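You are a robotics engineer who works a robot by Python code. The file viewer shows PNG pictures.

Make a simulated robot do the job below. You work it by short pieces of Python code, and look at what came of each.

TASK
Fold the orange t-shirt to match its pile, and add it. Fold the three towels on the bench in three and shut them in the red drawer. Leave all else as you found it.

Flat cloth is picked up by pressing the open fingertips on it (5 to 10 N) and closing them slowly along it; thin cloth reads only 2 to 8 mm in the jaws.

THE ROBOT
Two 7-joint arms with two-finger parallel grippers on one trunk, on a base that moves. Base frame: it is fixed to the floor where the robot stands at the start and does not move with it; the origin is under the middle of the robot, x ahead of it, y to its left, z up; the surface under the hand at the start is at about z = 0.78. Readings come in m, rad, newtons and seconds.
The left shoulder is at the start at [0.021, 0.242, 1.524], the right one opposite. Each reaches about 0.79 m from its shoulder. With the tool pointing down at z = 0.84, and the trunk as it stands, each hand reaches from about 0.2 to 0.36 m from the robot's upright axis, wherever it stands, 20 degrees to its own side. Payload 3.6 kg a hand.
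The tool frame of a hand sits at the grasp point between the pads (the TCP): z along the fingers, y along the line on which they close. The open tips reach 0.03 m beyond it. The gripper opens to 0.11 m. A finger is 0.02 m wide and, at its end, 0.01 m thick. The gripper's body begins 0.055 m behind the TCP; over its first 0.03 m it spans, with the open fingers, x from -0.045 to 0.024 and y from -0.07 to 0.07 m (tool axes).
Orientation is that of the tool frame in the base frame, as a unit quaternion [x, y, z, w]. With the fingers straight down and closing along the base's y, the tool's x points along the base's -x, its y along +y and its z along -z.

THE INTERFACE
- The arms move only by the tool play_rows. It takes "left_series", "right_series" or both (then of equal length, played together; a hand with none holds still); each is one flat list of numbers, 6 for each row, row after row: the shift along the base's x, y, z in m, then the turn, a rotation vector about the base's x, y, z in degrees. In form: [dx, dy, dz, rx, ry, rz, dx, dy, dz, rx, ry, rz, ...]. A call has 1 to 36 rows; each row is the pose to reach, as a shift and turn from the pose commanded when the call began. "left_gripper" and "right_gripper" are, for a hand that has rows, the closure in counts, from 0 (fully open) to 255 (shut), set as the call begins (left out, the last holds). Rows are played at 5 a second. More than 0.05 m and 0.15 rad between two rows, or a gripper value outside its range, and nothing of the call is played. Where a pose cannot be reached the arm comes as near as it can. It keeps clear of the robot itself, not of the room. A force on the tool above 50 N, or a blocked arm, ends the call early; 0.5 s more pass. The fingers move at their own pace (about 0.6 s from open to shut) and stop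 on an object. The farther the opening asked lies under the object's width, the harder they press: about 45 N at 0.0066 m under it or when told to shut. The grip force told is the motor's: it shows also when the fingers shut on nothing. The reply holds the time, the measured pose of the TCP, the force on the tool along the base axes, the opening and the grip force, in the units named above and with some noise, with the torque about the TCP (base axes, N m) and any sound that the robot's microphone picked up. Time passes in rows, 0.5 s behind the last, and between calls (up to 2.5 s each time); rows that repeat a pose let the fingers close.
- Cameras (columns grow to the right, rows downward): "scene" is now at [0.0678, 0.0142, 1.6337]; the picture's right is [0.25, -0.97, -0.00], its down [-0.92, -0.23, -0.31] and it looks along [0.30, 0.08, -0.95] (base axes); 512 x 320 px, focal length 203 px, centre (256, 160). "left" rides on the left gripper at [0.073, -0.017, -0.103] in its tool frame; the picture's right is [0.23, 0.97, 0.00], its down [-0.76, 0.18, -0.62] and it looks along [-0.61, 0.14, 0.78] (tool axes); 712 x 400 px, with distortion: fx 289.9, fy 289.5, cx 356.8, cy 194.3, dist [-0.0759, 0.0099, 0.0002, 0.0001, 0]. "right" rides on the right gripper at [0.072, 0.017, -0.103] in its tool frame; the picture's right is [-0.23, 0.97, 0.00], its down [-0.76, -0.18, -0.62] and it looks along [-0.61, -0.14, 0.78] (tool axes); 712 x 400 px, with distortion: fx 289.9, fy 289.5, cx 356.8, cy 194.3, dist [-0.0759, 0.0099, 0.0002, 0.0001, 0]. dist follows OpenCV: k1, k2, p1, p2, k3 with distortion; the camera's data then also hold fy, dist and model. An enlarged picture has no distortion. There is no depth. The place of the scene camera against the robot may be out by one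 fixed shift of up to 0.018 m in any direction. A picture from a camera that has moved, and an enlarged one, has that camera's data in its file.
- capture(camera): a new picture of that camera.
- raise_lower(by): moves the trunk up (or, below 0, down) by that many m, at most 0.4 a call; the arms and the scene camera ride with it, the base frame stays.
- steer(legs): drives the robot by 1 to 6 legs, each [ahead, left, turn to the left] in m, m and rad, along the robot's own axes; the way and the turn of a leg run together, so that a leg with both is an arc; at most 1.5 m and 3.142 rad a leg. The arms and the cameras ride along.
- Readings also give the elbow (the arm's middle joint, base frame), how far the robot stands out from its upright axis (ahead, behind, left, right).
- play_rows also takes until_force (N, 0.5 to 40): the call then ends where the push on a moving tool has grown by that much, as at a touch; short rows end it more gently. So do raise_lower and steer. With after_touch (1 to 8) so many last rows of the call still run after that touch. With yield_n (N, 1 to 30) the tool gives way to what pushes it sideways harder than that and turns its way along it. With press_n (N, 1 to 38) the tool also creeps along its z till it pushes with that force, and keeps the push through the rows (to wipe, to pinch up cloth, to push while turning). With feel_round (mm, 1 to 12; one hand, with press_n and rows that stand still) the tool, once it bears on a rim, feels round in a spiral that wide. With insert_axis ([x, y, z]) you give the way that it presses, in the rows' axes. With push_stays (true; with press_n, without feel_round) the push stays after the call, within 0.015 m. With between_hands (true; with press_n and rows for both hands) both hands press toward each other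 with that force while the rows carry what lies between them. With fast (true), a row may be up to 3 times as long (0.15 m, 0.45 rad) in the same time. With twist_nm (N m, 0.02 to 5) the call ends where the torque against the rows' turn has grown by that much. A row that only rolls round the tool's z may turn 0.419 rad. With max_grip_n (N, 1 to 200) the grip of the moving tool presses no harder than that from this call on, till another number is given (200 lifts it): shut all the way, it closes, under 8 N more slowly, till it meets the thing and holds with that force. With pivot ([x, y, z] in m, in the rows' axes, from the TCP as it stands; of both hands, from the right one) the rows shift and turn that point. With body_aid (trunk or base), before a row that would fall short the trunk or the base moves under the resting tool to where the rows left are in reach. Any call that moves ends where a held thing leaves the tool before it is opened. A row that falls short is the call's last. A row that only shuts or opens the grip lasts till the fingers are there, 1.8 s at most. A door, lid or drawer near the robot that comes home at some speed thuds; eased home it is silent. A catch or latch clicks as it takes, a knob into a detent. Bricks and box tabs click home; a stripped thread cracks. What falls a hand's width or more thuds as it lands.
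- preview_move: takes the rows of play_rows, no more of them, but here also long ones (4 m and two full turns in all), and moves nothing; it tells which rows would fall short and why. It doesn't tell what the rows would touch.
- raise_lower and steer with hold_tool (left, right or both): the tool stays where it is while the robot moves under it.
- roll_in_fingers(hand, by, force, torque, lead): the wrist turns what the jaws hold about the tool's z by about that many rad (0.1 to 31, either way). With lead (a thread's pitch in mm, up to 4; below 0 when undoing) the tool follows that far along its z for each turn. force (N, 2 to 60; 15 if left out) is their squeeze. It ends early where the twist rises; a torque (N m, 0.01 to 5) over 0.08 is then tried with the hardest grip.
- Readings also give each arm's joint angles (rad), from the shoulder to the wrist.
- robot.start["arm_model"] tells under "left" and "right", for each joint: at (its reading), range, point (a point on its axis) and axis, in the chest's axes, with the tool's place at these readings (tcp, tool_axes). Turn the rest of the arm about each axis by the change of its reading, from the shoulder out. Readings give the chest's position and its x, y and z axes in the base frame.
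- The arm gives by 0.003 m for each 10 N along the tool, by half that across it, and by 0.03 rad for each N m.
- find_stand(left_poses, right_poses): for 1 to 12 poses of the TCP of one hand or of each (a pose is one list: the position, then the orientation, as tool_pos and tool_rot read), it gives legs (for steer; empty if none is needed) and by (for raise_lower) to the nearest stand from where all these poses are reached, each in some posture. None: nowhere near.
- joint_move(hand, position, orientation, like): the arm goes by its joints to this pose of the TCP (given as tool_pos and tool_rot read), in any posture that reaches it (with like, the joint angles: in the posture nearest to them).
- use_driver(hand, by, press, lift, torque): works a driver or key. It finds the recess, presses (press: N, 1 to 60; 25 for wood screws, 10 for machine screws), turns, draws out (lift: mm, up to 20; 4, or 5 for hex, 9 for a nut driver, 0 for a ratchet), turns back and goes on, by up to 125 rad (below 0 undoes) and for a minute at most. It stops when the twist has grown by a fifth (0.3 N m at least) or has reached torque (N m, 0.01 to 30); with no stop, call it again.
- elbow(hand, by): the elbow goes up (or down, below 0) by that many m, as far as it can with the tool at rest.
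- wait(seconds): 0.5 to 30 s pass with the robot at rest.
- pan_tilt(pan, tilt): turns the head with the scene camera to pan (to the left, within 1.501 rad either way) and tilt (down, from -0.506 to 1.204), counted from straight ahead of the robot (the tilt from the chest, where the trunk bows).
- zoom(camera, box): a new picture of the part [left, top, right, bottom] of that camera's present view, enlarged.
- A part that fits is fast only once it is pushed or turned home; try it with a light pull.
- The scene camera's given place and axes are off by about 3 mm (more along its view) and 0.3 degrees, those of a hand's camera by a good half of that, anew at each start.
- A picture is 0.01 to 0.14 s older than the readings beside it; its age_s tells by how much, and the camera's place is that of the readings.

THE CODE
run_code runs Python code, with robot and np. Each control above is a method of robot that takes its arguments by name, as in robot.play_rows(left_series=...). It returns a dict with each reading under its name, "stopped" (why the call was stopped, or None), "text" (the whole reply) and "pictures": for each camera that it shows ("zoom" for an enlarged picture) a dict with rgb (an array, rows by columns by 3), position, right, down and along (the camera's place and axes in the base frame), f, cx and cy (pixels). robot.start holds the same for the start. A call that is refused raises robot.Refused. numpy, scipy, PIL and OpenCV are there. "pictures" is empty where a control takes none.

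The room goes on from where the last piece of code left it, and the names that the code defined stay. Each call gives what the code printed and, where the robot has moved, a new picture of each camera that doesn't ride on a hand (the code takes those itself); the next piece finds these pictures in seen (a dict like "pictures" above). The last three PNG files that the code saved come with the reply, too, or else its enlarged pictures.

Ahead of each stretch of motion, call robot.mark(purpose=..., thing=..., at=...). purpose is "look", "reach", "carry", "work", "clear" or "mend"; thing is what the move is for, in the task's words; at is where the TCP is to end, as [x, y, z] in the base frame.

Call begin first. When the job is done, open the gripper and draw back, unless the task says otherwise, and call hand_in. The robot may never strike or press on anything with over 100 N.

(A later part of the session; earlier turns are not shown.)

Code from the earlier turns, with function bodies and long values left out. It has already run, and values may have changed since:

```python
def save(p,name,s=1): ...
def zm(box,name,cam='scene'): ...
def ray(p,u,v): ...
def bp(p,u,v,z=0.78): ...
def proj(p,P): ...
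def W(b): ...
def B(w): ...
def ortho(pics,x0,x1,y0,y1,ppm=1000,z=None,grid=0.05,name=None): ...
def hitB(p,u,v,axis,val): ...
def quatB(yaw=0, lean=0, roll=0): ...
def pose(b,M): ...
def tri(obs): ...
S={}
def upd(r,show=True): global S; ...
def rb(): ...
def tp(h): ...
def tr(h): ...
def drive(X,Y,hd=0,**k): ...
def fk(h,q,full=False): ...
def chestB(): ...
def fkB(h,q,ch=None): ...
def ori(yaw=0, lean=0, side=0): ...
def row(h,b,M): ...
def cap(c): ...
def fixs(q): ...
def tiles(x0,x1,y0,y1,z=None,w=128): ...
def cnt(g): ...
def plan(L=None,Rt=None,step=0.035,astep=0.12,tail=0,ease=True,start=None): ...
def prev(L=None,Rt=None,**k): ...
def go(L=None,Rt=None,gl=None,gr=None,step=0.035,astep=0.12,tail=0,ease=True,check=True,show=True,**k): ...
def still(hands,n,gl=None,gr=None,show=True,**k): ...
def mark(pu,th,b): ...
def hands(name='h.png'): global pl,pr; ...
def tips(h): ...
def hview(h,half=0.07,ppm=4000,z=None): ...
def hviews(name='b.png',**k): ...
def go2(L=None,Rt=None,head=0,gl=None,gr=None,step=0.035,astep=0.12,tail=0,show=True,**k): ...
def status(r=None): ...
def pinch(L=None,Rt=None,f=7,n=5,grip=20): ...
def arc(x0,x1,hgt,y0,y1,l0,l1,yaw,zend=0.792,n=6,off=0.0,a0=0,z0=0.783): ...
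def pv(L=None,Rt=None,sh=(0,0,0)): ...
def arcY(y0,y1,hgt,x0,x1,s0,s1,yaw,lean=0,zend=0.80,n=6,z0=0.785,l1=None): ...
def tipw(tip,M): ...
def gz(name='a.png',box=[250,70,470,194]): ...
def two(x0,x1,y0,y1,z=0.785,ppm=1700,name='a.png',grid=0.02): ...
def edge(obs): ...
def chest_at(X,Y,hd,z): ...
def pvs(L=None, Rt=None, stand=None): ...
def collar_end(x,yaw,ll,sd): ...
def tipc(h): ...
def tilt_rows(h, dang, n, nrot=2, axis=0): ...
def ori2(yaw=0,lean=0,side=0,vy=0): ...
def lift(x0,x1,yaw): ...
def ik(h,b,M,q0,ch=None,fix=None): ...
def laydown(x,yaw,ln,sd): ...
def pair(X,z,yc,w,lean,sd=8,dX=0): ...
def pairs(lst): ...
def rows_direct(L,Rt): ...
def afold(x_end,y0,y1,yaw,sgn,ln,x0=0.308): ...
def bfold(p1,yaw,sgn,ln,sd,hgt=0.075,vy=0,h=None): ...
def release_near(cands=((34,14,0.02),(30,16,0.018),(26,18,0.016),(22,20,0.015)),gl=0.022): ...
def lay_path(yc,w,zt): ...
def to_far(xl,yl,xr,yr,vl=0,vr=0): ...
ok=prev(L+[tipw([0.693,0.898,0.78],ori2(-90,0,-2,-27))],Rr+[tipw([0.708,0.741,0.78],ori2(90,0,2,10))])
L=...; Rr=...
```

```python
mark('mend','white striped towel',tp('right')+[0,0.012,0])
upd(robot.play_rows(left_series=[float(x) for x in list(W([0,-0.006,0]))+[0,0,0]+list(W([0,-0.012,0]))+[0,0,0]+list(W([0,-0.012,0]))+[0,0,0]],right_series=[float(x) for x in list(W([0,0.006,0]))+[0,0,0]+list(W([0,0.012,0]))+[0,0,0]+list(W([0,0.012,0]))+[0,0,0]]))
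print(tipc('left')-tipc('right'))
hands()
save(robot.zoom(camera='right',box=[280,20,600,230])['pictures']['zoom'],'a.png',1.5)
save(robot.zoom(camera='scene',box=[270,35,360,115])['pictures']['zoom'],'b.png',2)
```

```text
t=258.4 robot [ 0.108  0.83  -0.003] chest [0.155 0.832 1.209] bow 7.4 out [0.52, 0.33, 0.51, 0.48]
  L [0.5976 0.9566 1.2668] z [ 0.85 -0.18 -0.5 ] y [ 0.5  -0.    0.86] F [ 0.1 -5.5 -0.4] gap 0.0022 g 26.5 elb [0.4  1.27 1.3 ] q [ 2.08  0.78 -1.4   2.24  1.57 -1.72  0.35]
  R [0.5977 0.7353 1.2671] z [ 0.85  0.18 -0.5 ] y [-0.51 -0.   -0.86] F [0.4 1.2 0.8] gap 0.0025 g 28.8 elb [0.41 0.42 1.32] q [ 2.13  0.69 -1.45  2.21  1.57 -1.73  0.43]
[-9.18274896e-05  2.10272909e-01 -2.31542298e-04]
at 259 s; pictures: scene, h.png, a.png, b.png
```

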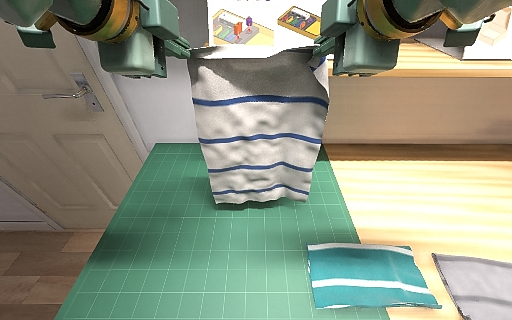

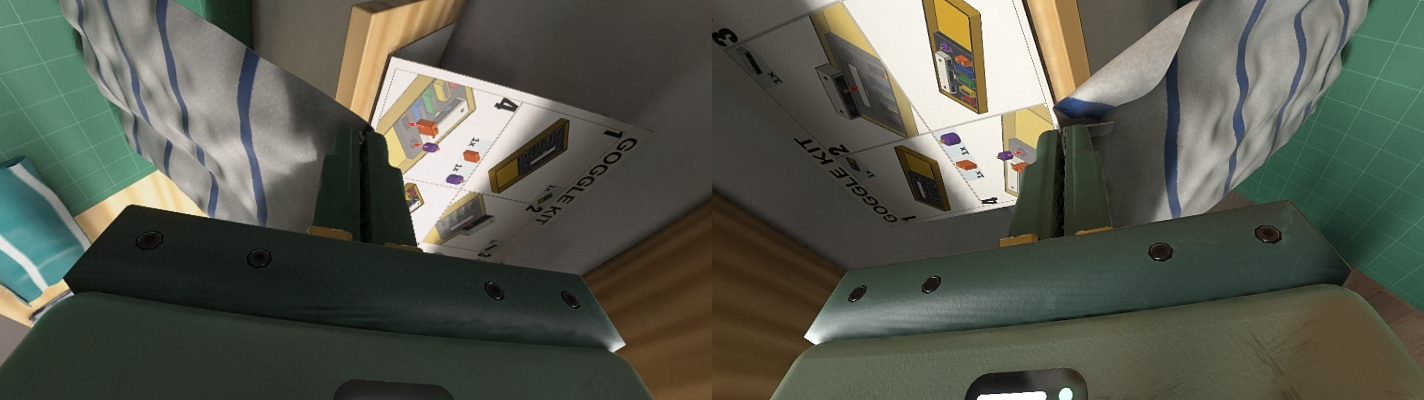

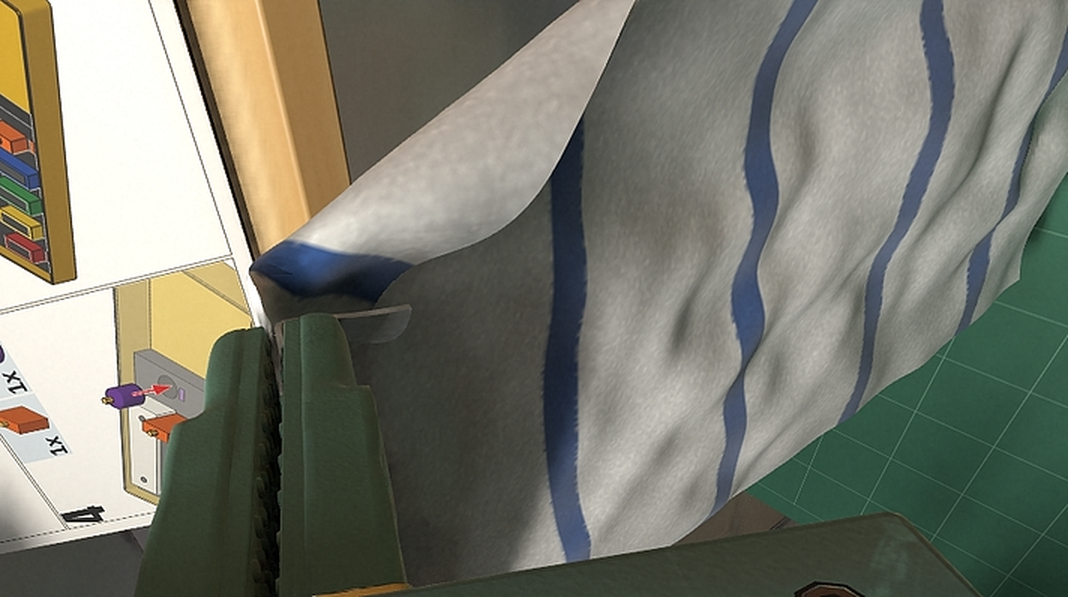

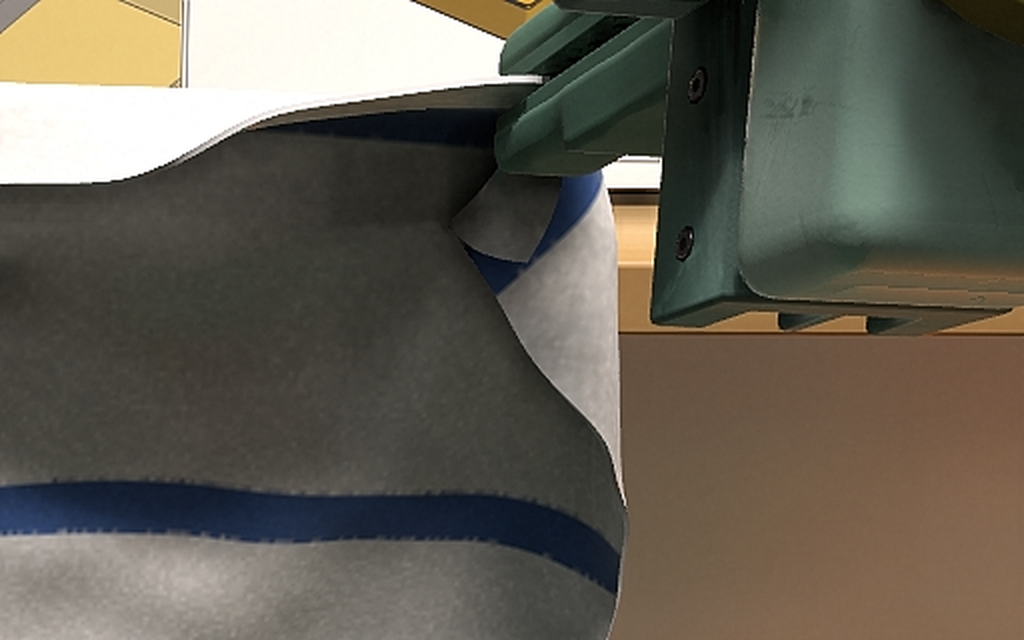

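```python
mark('carry','white striped towel',[0.33,0.99,0.9])
drive(0.047,0.89,0)
zf=fixs(robot.zoom(camera='scene',box=[130,20,390,270])['pictures']['zoom'])
print([np.round(hitB(zf,*proj(zf,W(hitB(fixs(cap('scene')),u,v,0,0.57))),0,0.57),3) for u,v in((216,204),(262,202),(307,200))])
L,Rr=lay_path(0.895,0.206,1.205)
o=rows_direct(L,Rr);t=robot.preview_move(**o)['text'];print(t)
if 'every row' in t:
    upd(robot.play_rows(**o))
    hands()
    T=tiles(0.3,0.8,0.65,1.1,w=110)
    ortho(T,0.28,0.8,0.62,1.12,ppm=1700,z=0.783,name='a.png')
```

```text
t=260.8 robot [0.046 0.89  0.002] chest [0.092 0.891 1.209] bow 7.4 out [0.52, 0.31, 0.5, 0.48]
  L [0.535  1.0159 1.2668] z [ 0.85 -0.18 -0.5 ] y [ 0.5  -0.    0.86] F [ 0.3 -6.6 -0.3] gap 0.0022 g 26.6 elb [0.33 1.33 1.3 ] q [ 2.08  0.78 -1.4   2.24  1.57 -1.72  0.35]
  R [0.5354 0.7944 1.2672] z [ 0.85  0.18 -0.49] y [-0.5  -0.   -0.87] F [0.5 1.8 0.1] gap 0.0025 g 28.3 elb [0.35 0.47 1.32] q [ 2.13  0.69 -1.45  2.21  1.57 -1.73  0.44]
[array([0.57 , 1.024, 0.824]), array([0.57 , 0.88 , 0.835]), array([0.57 , 0.744, 0.847])]
every row is in reach
t=265.2 robot [0.046 0.89  0.002] chest [0.092 0.891 1.209] bow 7.4 out [0.39, 0.31, 0.5, 0.5]
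  L [0.3295 1.0043 0.8966] z [-0.23 -0.21 -0.95] y [ 0.97 -0.   -0.24] F [-0.1 -1.2  0.2] gap 0.0022 g 26.2 elb [0.35 1.33 1.13] q [ 1.42  0.75 -1.76  2.27  1.83 -1.44  0.37]
  R [0.3298 0.786  0.8967] z [-0.24  0.21 -0.95] y [-0.97  0.    0.24] F [0.5 1.5 0.7] gap 0.0025 g 28.1 elb [0.36 0.46 1.14] q [ 1.44  0.73 -1.79  2.26  1.83 -1.41  0.39]
at 265 s; pictures: scene, h.png, a.png
```

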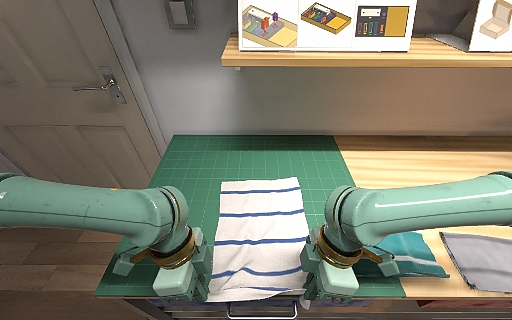

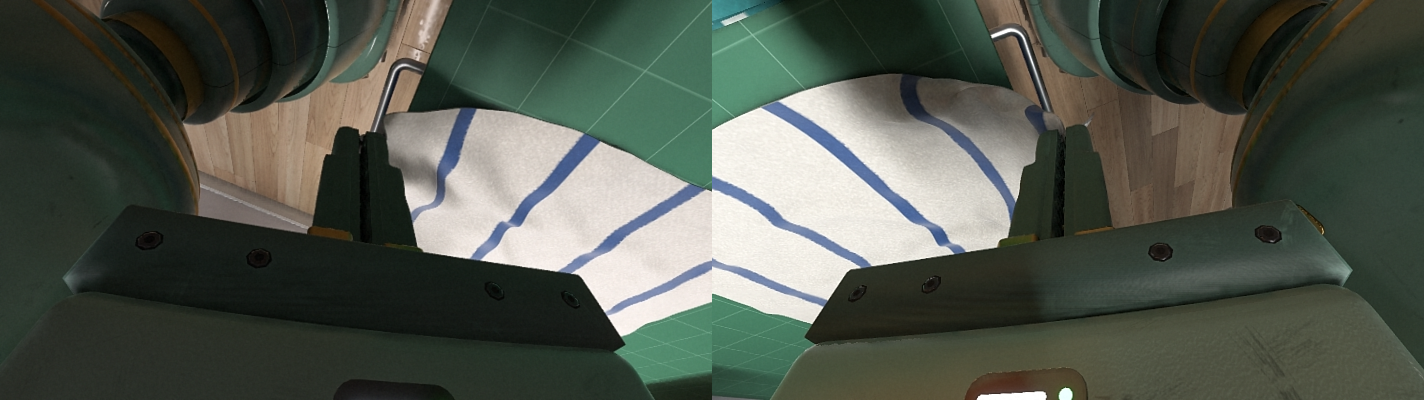

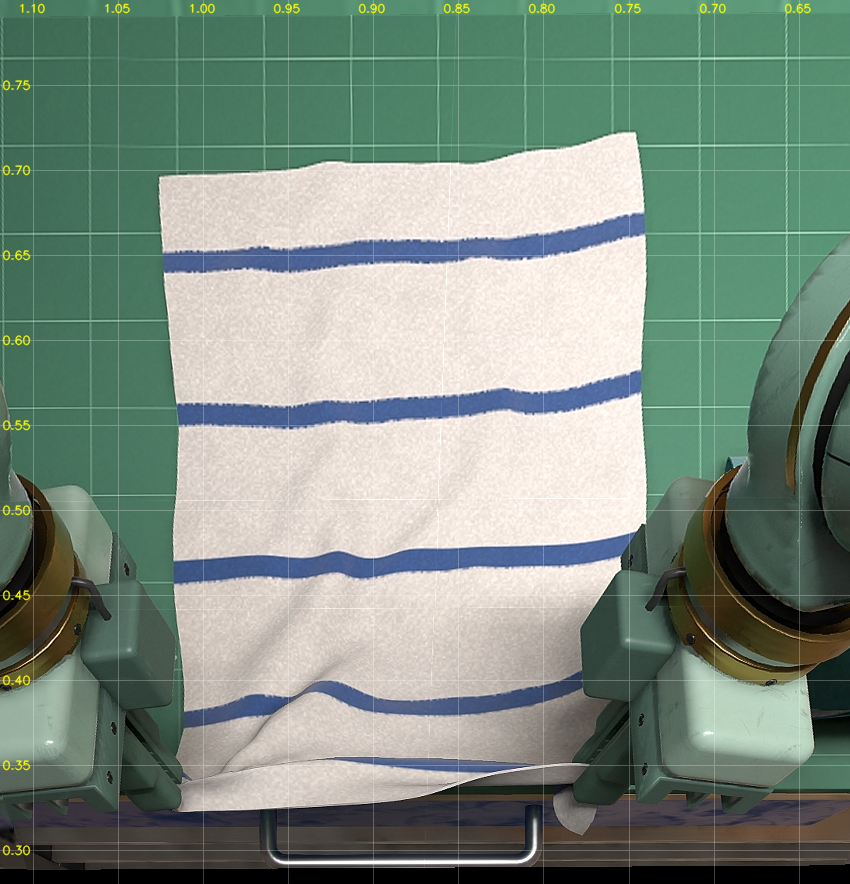

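```python
mark('work','white striped towel',[0.51,1.0,0.82])
drive(0.106,0.885,0)
a=tipc('left');b=tipc('right');print(a,b)
L=afold(0.492,a[1],1.001,-90,-1,-46,x0=a[0]);Rr=afold(0.522,b[1],0.798,90,1,-46,x0=b[0])
go(L,Rr,step=0.022)
hands()
T=tiles(0.3,0.8,0.65,1.1,w=110)
ortho(T,0.28,0.8,0.62,1.12,ppm=1700,z=0.785,name='a.png');
```

```text
t=266.7 robot [0.108 0.884 0.003] chest [0.152 0.886 1.209] bow 7.3 out [0.39, 0.33, 0.5, 0.5]
  L [0.3903 0.9982 0.897 ] z [-0.23 -0.21 -0.95] y [ 0.97 -0.01 -0.24] F [-0.4 -0.9 -0.3] gap 0.0022 g 25.5 elb [0.41 1.32 1.13] q [ 1.42  0.75 -1.76  2.27  1.83 -1.44  0.36]
  R [0.3898 0.78   0.8963] z [-0.24  0.21 -0.95] y [-0.97  0.    0.24] F [0.2 1.1 0.8] gap 0.0025 g 28.2 elb [0.41 0.46 1.14] q [ 1.44  0.73 -1.79  2.26  1.83 -1.41  0.39]
[0.38326202 0.99198916 0.86849794] [0.38265424 0.78623282 0.86782115]
t=269.2 robot [0.108 0.884 0.003] chest [0.153 0.886 1.209] bow 7.4 out [0.62, 0.33, 0.36, 0.3]
  L [0.5138 1.0009 0.8188] z [-0.72 -0.01 -0.7 ] y [ 0.7   0.   -0.72] F [-0.  -0.2  0.5] gap 0.0022 g 26.8 elb [0.46 1.17 1.09] q [ 1.34  0.23 -1.85  0.98  2.71 -2.05 -0.16]
  R [0.5441 0.7984 0.8188] z [-0.72  0.   -0.69] y [-0.69  0.    0.72] F [0.9 2.  2.2] gap 0.0025 g 28.2 elb [0.46 0.66 1.08] q [ 1.28  0.03 -1.73  0.62  2.73 -2.26 -0.16]
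at 269 s; pictures: scene, h.png, a.png
```

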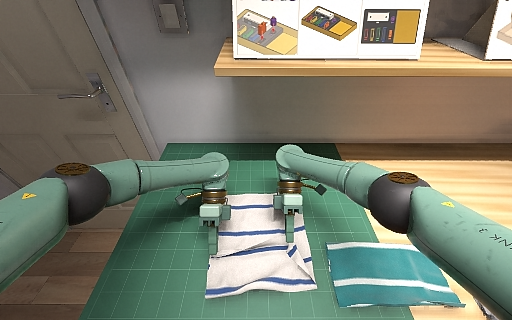

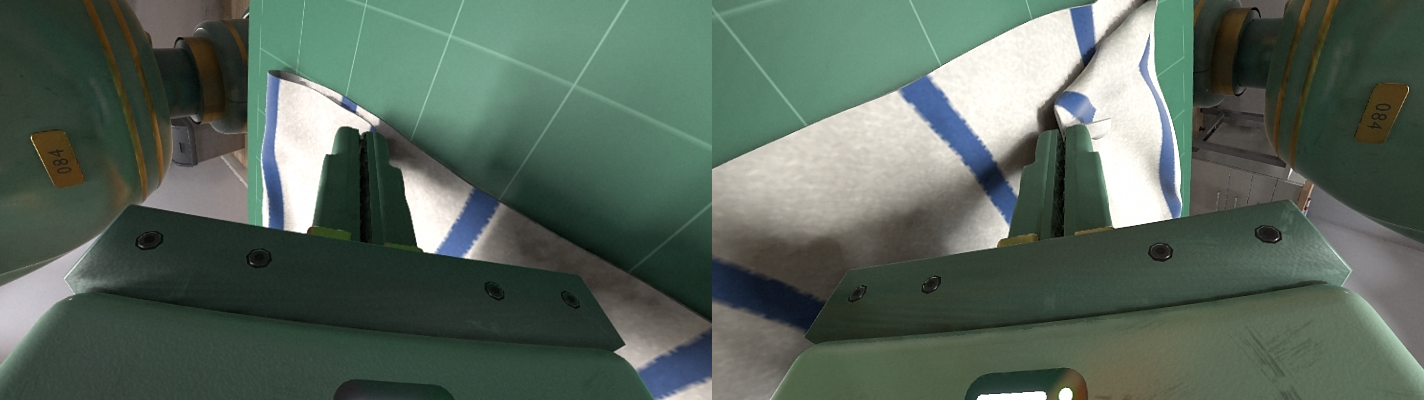

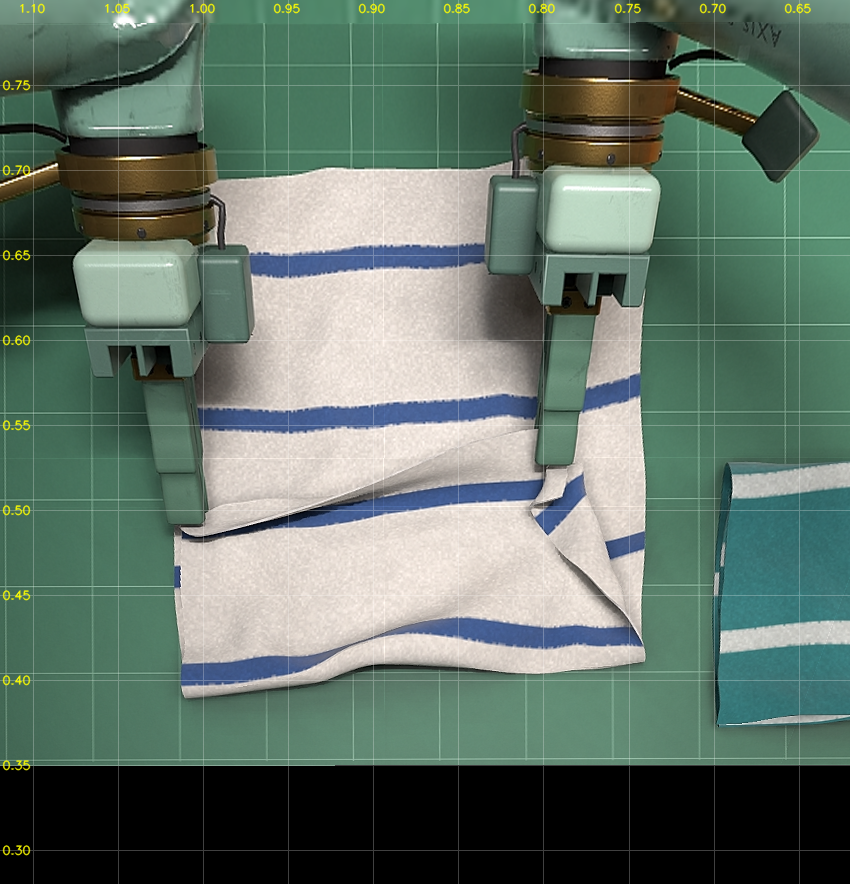

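```python
mark('clear','white striped towel',[0.60,1.0,0.88])
a=tipc('left');b=tipc('right')
L=[tipw(a+[0.026,0,0.022],ori(-90,-41)),tipw([0.60,1.005,0.85],ori2(-90,-10,0,0))]
Rr=[tipw(b+[0.022,-0.006,0.022],ori(90,-38)),tipw([0.59,0.765,0.855],ori2(90,-8,0,0))]
go2(L,Rr,head=2,gl=0.03,gr=0.03,step=0.03)
hands()
T=tiles(0.3,0.8,0.65,1.1,w=110)
ortho(T,0.33,0.75,0.65,1.1,ppm=2000,z=0.785,name='a.png');
```

```text
t=271.9 robot [0.108 0.884 0.003] chest [0.153 0.886 1.209] bow 7.4 out [0.59, 0.33, 0.41, 0.42]
  L [0.6054 1.0051 0.8797] z [-0.18  0.01 -0.98] y [ 0.98  0.   -0.18] F [ 0.1  0.5 -0.2] gap 0.0301 g 0.0 elb [0.47 1.22 1.15] q [ 1.52  0.39 -1.75  1.37  2.11 -1.68 -0.09]
  R [0.5943 0.7649 0.8848] z [-0.14 -0.   -0.99] y [-0.99 -0.01  0.14] F [0.6 0.1 0.2] gap 0.0304 g 0.1 elb [0.45 0.53 1.12] q [ 1.41  0.45 -1.57  1.48  2.   -1.8   0.02]
at 272 s; pictures: scene, h.png, a.png
```

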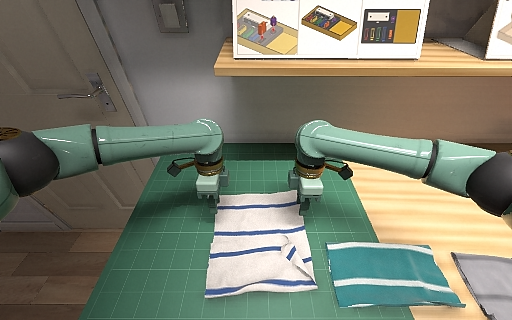

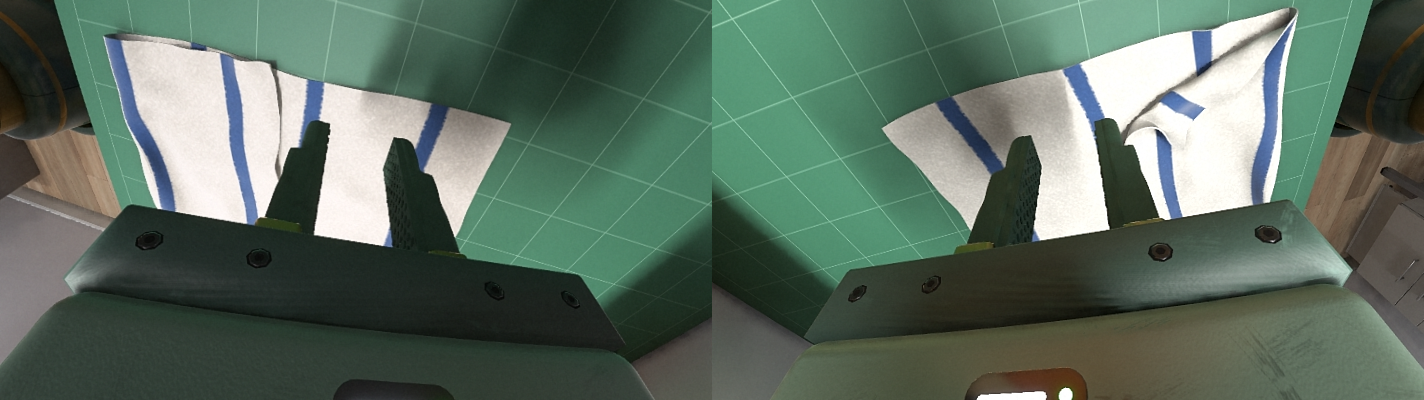

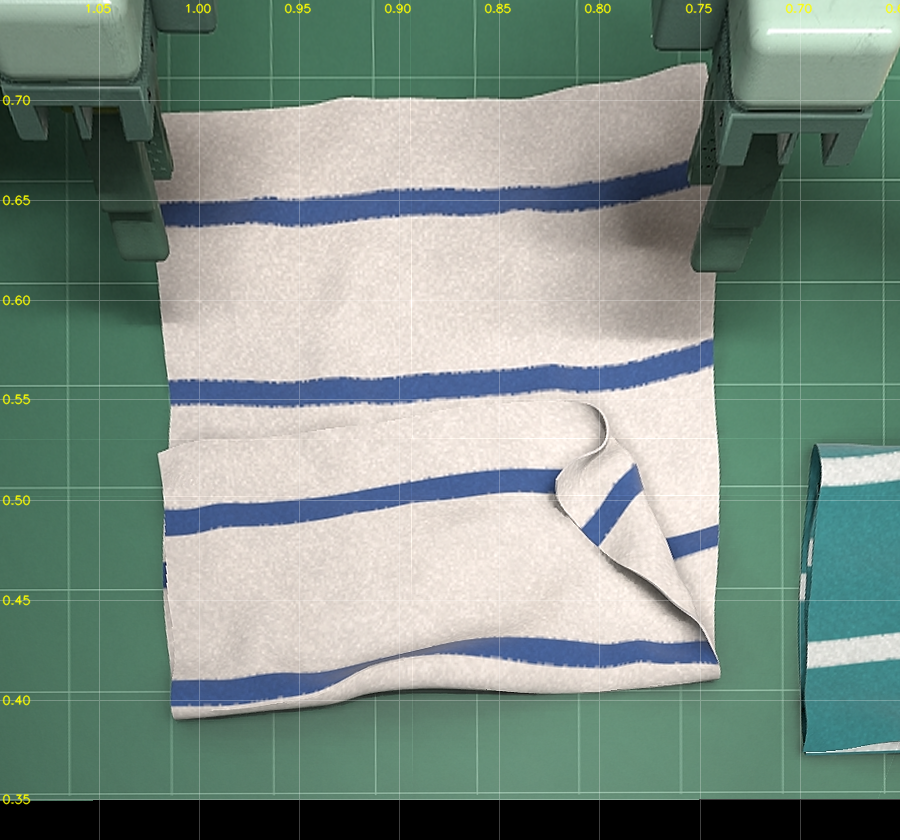

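```python
mark('mend','white striped towel',[0.533,0.728,0.82])
M=ori2(90,0,0,24)
go(None,[tipw([0.53,0.82,0.845],ori2(90,0,0,15)),tipw([0.487,0.842,0.812],M),tipw([0.485,0.841,0.7875],M)],gr=0.026,step=0.03,show=False)
print(tipc('right'),B(S['right_wrist_force']))
go(None,[tipw([0.507,0.79,0.7875],M),tipw([0.533,0.73,0.7875],M),tipw([0.555,0.722,0.82],M),tipw([0.62,0.74,0.845],ori2(90,0,0,12))],step=0.018)
hands()
T=tiles(0.3,0.8,0.65,1.1,w=110)
ortho(T,0.33,0.75,0.65,1.1,ppm=2000,z=0.785,name='a.png');
```

```text
[0.48495434 0.8409266  0.7877003 ] [ 0.59108596 -0.67128041  0.4       ]
t=277.4 robot [0.108 0.884 0.003] chest [0.153 0.886 1.209] bow 7.4 out [0.59, 0.33, 0.41, 0.44]
  L [0.6057 1.0048 0.8793] z [-0.18  0.01 -0.98] y [ 0.98  0.   -0.18] F [-0.1  0.5  0. ] gap 0.0301 g 0.1 elb [0.47 1.22 1.15] q [ 1.52  0.39 -1.75  1.36  2.11 -1.68 -0.09]
  R [0.6195 0.7398 0.8747] z [ 0.    0.01 -1.  ] y [-0.98 -0.21 -0.01] F [ 0.6 -0.7  0.3] gap 0.0254 g 0.0 elb [0.44 0.51 1.12] q [ 1.38  0.52 -1.56  1.51  1.82 -1.68 -0.26]
at 277 s; pictures: scene, h.png, a.png
```

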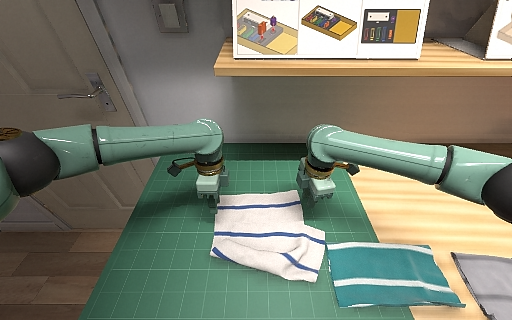

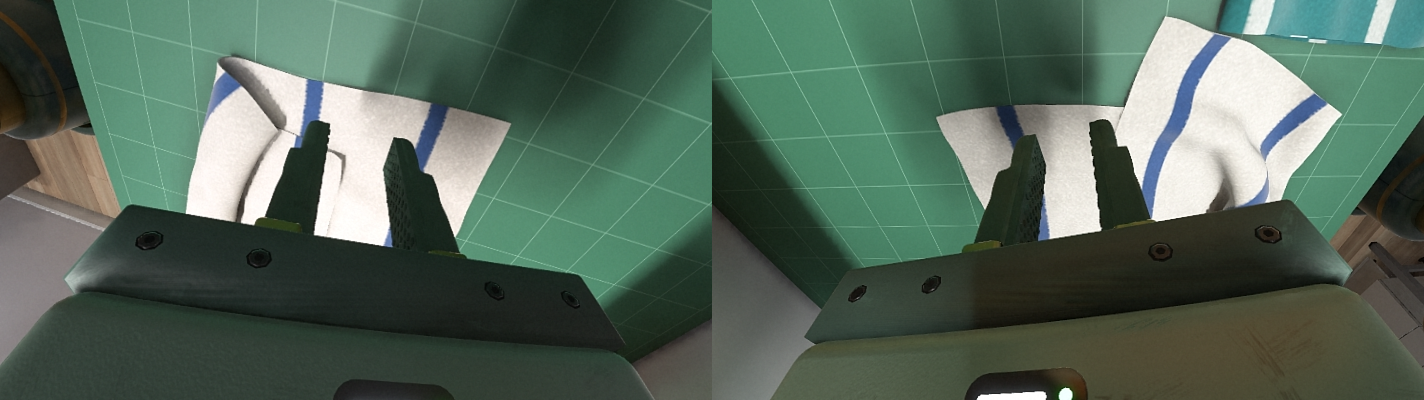

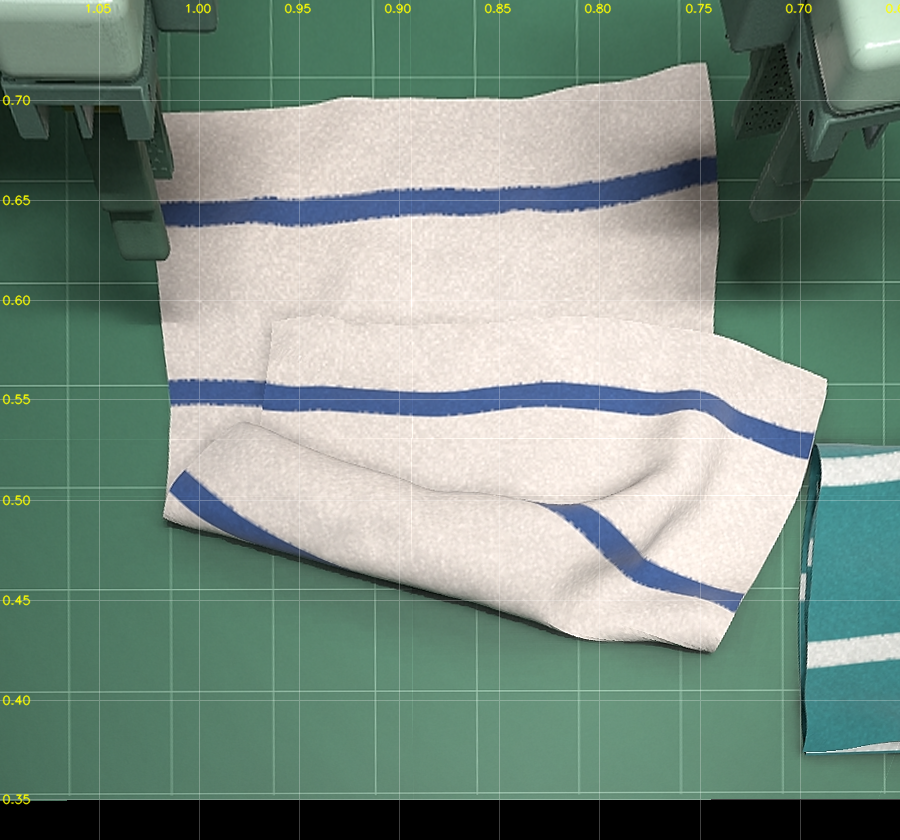

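```python
mark('mend','white striped towel',[0.565,0.951,0.82])
go([tipw([0.565,0.950,0.828],ori2(-90,0,0,0))],[tipw([0.554,0.706,0.828],ori2(90,0,0,-20))],gl=0.028,gr=0.03)
hviews(z=0.785)
```

```text
t=279.3 robot [0.108 0.884 0.003] chest [0.153 0.886 1.209] bow 7.4 out [0.51, 0.33, 0.39, 0.49]
  L [0.5648 0.9503 0.8579] z [-0.01 -0.   -1.  ] y [ 1.    0.   -0.01] F [-0.2  0.7 -0.5] gap 0.0273 g 0.1 elb [0.47 1.21 1.14] q [ 1.49  0.35 -1.8   1.61  1.8  -1.52  0.18]
  R [0.5551 0.7059 0.8579] z [-0.01 -0.01 -1.  ] y [-0.94  0.34  0.  ] F [ 0.7 -0.4 -0.1] gap 0.0304 g 0.0 elb [0.41 0.46 1.12] q [ 1.36  0.7  -1.64  1.8   1.74 -1.63  0.4 ]
at 279 s; pictures: scene, b.png
```

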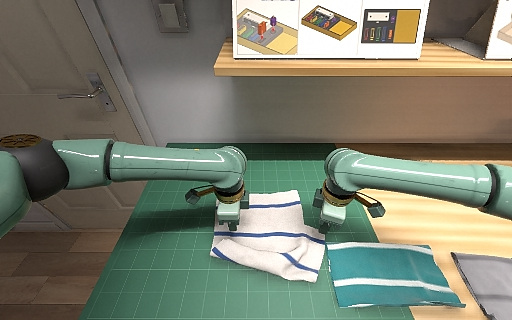

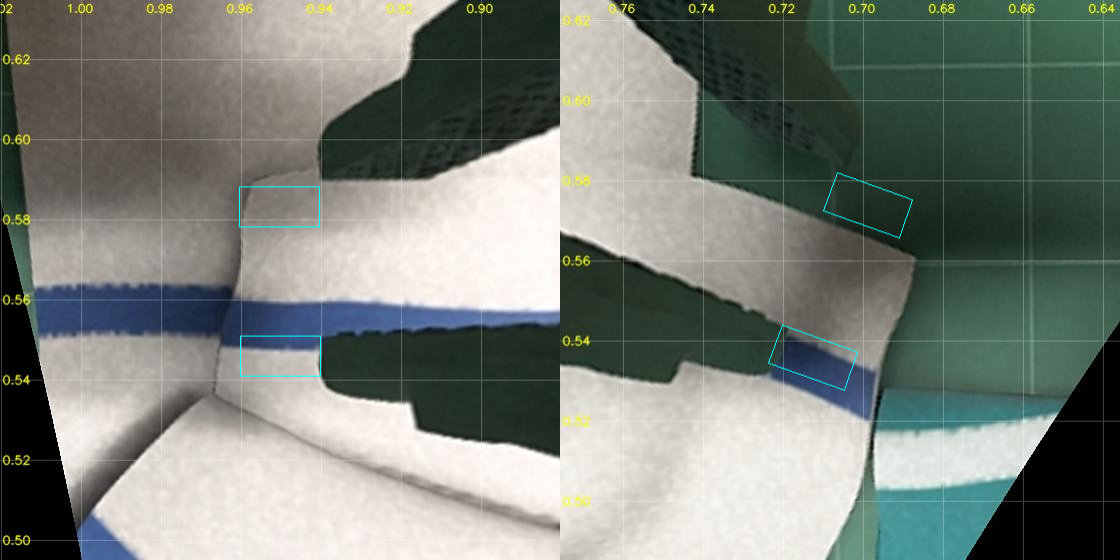

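```python
pinch([tipw([0.567,0.947,0.789],ori2(-90,0,0,0))],[tipw([0.554,0.705,0.787],ori2(90,0,0,-20))],n=4,f=6,grip=25)
gz('b.png')
if min(S['left_finger_gap'],S['right_finger_gap'])>0.0012:
    L=[tipw([0.555,0.955,0.825],ori2(-90,0,-2,0)),tipw([0.48,0.99,0.875],ori2(-90,0,-6,0)),tipw([0.40,0.999,0.875],ori2(-90,-10,-10,0)),tipw([0.348,0.999,0.85],ori2(-90,-14,-12,0))]
    Rr=[tipw([0.548,0.712,0.825],ori2(90,0,2,-16)),tipw([0.485,0.745,0.875],ori2(90,0,6,-5)),tipw([0.41,0.753,0.875],ori2(90,-10,10,0)),tipw([0.358,0.753,0.85],ori2(90,-14,12,0))]
    if prev(L,Rr,step=0.025):
        go(L,Rr,step=0.025)
        hands()
        T=tiles(0.3,0.8,0.65,1.1,w=110)
        ortho(T,0.33,0.75,0.65,1.1,ppm=2000,z=0.785,name='a.png');
```

```text
pressed [(array([0.567 , 0.9466, 0.814 ]), [0.9, 1.2, 7.0]), (array([0.5535, 0.7054, 0.8115]), [-0.5, -1.7, 6.1])]
t=283.9 robot [0.108 0.884 0.003] chest [0.152 0.886 1.209] bow 7.3 out [0.51, 0.33, 0.38, 0.48]
  L [0.5668 0.9467 0.814 ] z [ 0.01 -0.   -1.  ] y [ 1.   -0.    0.01] F [-0.8  0.4  4.8] gap 0.0025 g 27.8 elb [0.46 1.2  1.11] q [ 1.39  0.31 -1.81  1.51  1.7  -1.45  0.13]
  R [0.5516 0.706  0.8118] z [ 0.    0.01 -1.  ] y [-0.94  0.34  0.  ] F [-2.1  0.6  6.3] gap 0.0025 g 27.7 elb [0.41 0.47 1.09] q [ 1.26  0.68 -1.64  1.72  1.61 -1.52  0.34]
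preview 13 rows: every row is in reach
t=287.0 robot [0.108 0.884 0.003] chest [0.153 0.886 1.209] bow 7.4 out [0.37, 0.33, 0.51, 0.53]
  L [0.3551 1.0048 0.8759] z [-0.24 -0.21 -0.95] y [ 0.97 -0.01 -0.25] F [ 0.1 -1.4  0.2] gap 0.0025 g 27.9 elb [0.4  1.33 1.12] q [ 1.38  0.77 -1.86  2.35  1.68 -1.38  0.43]
  R [0.3665 0.7461 0.8765] z [-0.23  0.2  -0.95] y [-0.97  0.    0.24] F [0.4 1.6 1. ] gap 0.0025 g 27.6 elb [0.37 0.42 1.1 ] q [ 1.23  0.87 -1.67  2.34  1.73 -1.52  0.36]
at 287 s; pictures: scene, b.png, h.png, a.png
```

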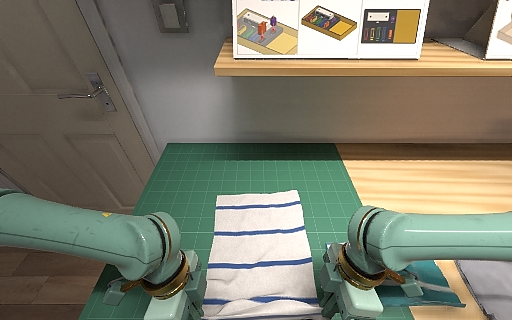

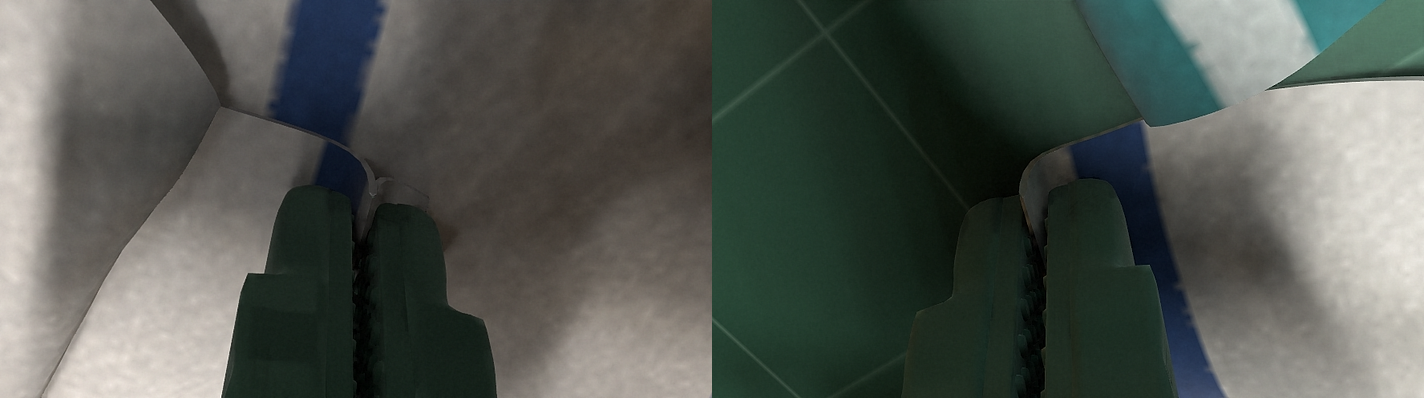

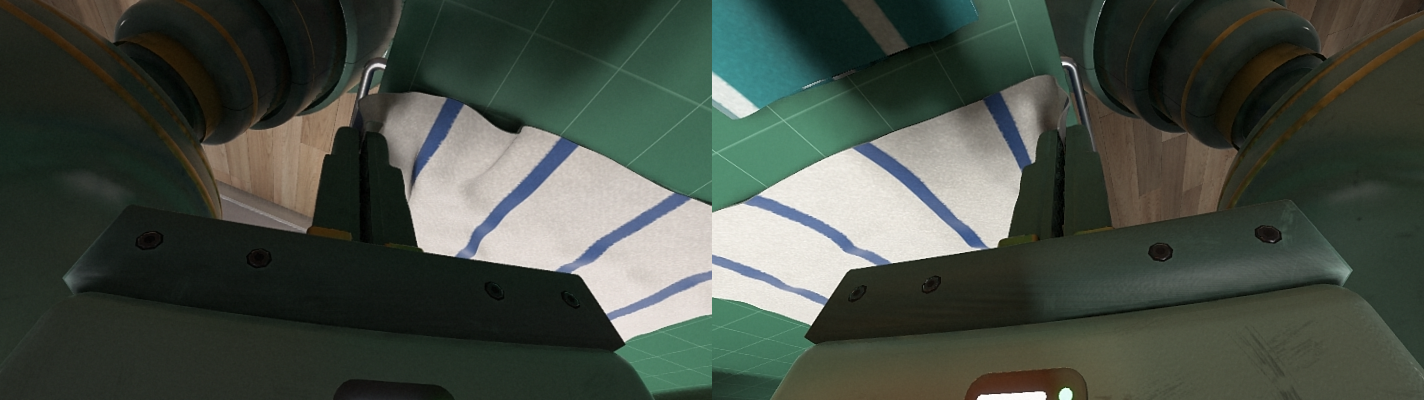

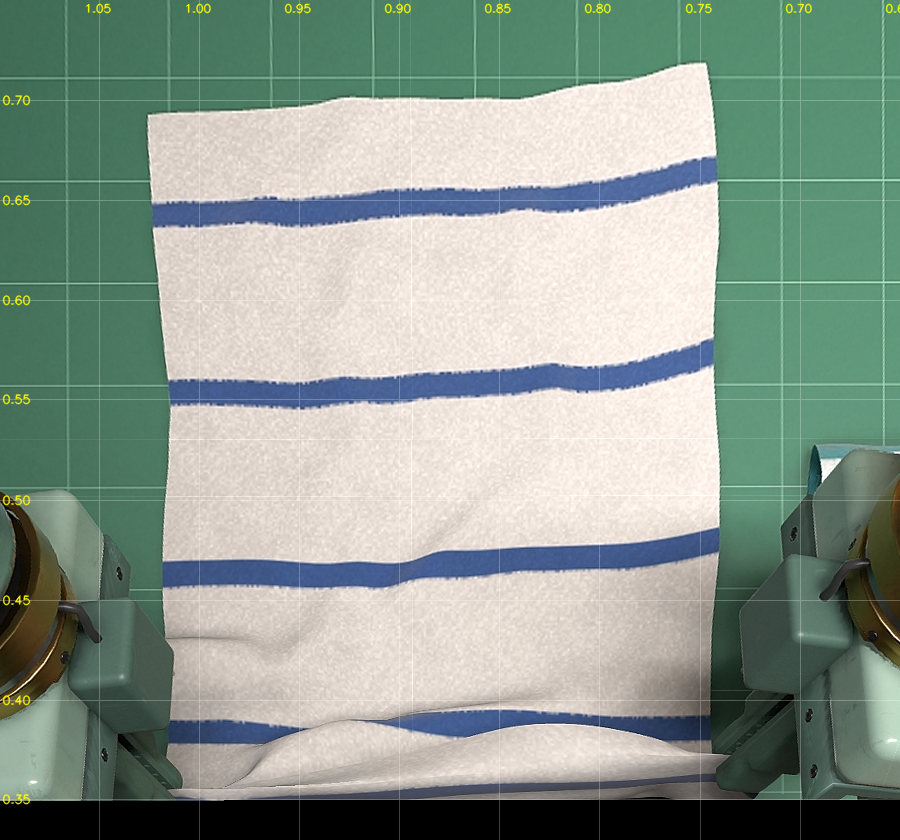

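```python
a=tipc('left');b=tipc('right')
L=afold(0.497,a[1],1.002,-90,-1,-28,x0=a[0]);Rr=afold(0.523,b[1],0.757,90,1,-28,x0=b[0])
mark('work','white striped towel',L[-1][0])
go(L,Rr,step=0.022)
T=tiles(0.3,0.8,0.65,1.1,w=110)
ortho(T,0.33,0.75,0.65,1.1,ppm=2000,z=0.785,name='a.png');
```

```text
t=289.6 robot [0.108 0.884 0.003] chest [0.153 0.886 1.209] bow 7.4 out [0.57, 0.33, 0.41, 0.41]
  L [0.5114 1.0027 0.8247] z [-0.47 -0.   -0.88] y [ 0.88  0.   -0.47] F [-0.1 -0.4  0.5] gap 0.0025 g 28.6 elb [0.46 1.22 1.11] q [ 1.41  0.4  -1.84  1.42  2.3  -1.7  -0.08]
  R [0.5368 0.7567 0.824 ] z [-0.47 -0.   -0.88] y [-0.88  0.    0.47] F [0.5 1.3 0.8] gap 0.0025 g 27.7 elb [0.45 0.55 1.09] q [ 1.32  0.4  -1.68  1.3   2.28 -1.86 -0.09]
at 290 s; pictures: scene, a.png
```

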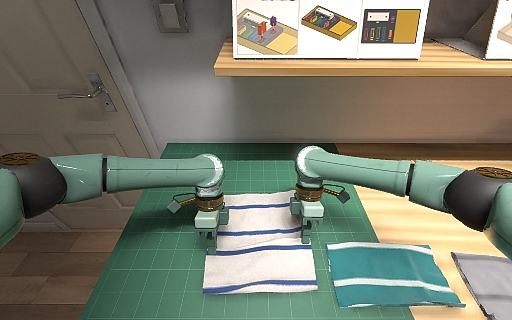

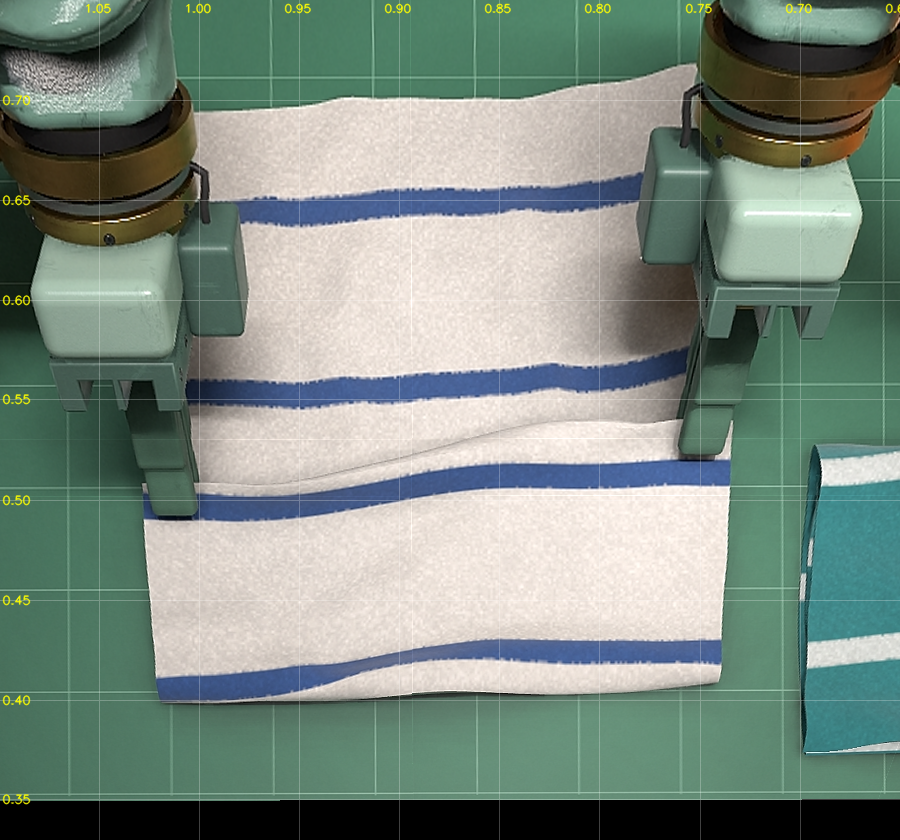

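```python
mark('reach','white striped towel',[0.678,1.01,0.82])
a=tipc('left');b=tipc('right')
L=[tipw(a+[0.018,0,0.026],ori(-90,-25)),tipw([0.61,1.006,0.85],ori2(-90,-6,0,1)),tipw([0.677,1.009,0.825],ori2(-90,0,0,2))]
Rr=[tipw(b+[0.018,0,0.026],ori(90,-25)),tipw([0.635,0.757,0.85],ori2(90,-6,0,5)),tipw([0.701,0.757,0.825],ori2(90,0,0,10))]
if prev(L,Rr,step=0.03):
    go2(L,Rr,head=2,gl=0.03,gr=0.03,step=0.03)
    hviews(z=0.783)
    T=tiles(0.3,0.8,0.65,1.1,w=110)
    ortho(T,0.33,0.75,0.65,1.1,ppm=2000,z=0.785,name='a.png');
```

```text
preview 8 rows: every row is in reach
t=292.4 robot [0.108 0.884 0.003] chest [0.152 0.886 1.21 ] bow 7.3 out [0.66, 0.33, 0.38, 0.35]
  L [0.677  1.0092 0.8549] z [-0. -0. -1.] y [ 1.    0.04 -0.  ] F [-0.1  0.6  0. ] gap 0.0304 g 0.1 elb [0.47 1.19 1.13] q [ 1.47  0.29 -1.73  1.09  1.92 -1.51 -0.27]
  R [0.702  0.7572 0.8553] z [-0. -0. -1.] y [-0.98 -0.18  0.  ] F [ 0.3 -0.4  0. ] gap 0.0304 g 0.0 elb [0.47 0.6  1.11] q [ 1.37  0.23 -1.51  0.9   1.82 -1.64 -0.57]
at 292 s; pictures: scene, b.png, a.png
```

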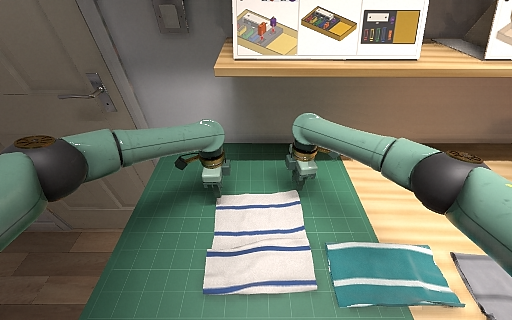

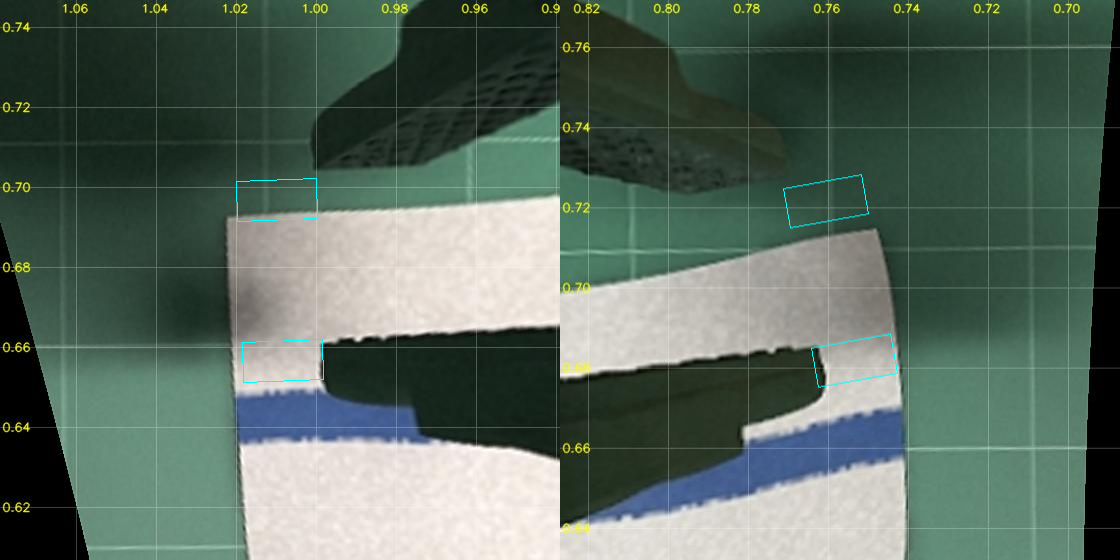

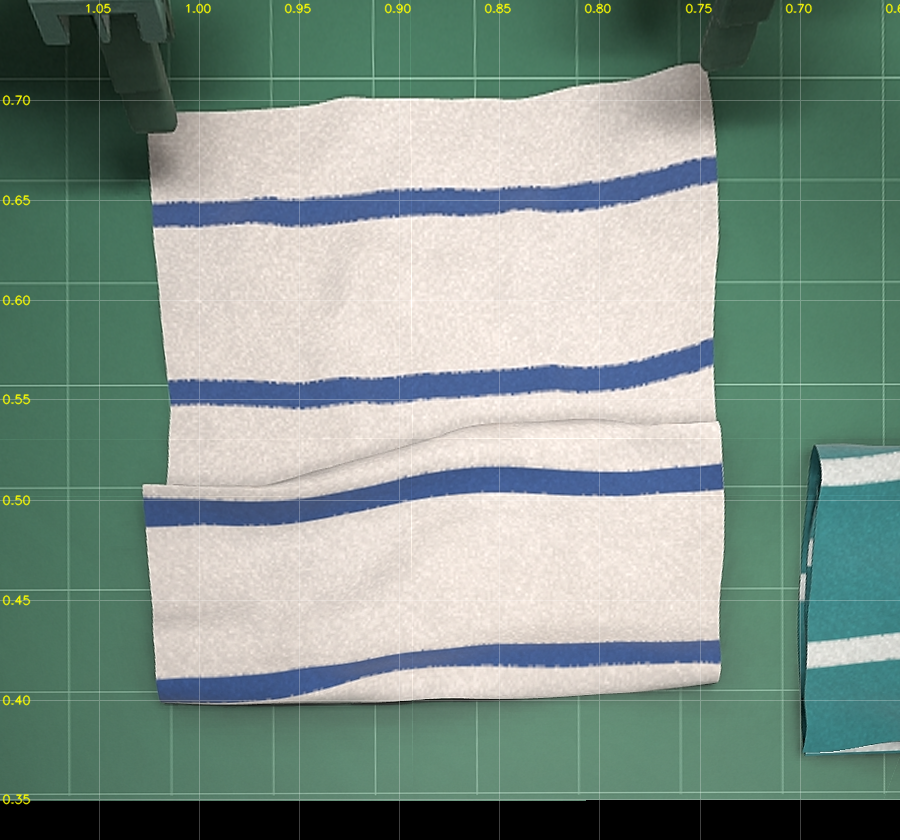

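```python
hands()
save(robot.zoom(camera='left',box=[20,20,300,200])['pictures']['zoom'],'a.png',1.5)
save(robot.zoom(camera='right',box=[400,20,680,200])['pictures']['zoom'],'b.png',1.5)
```

```text
at 292 s; pictures: h.png, a.png, b.png
```

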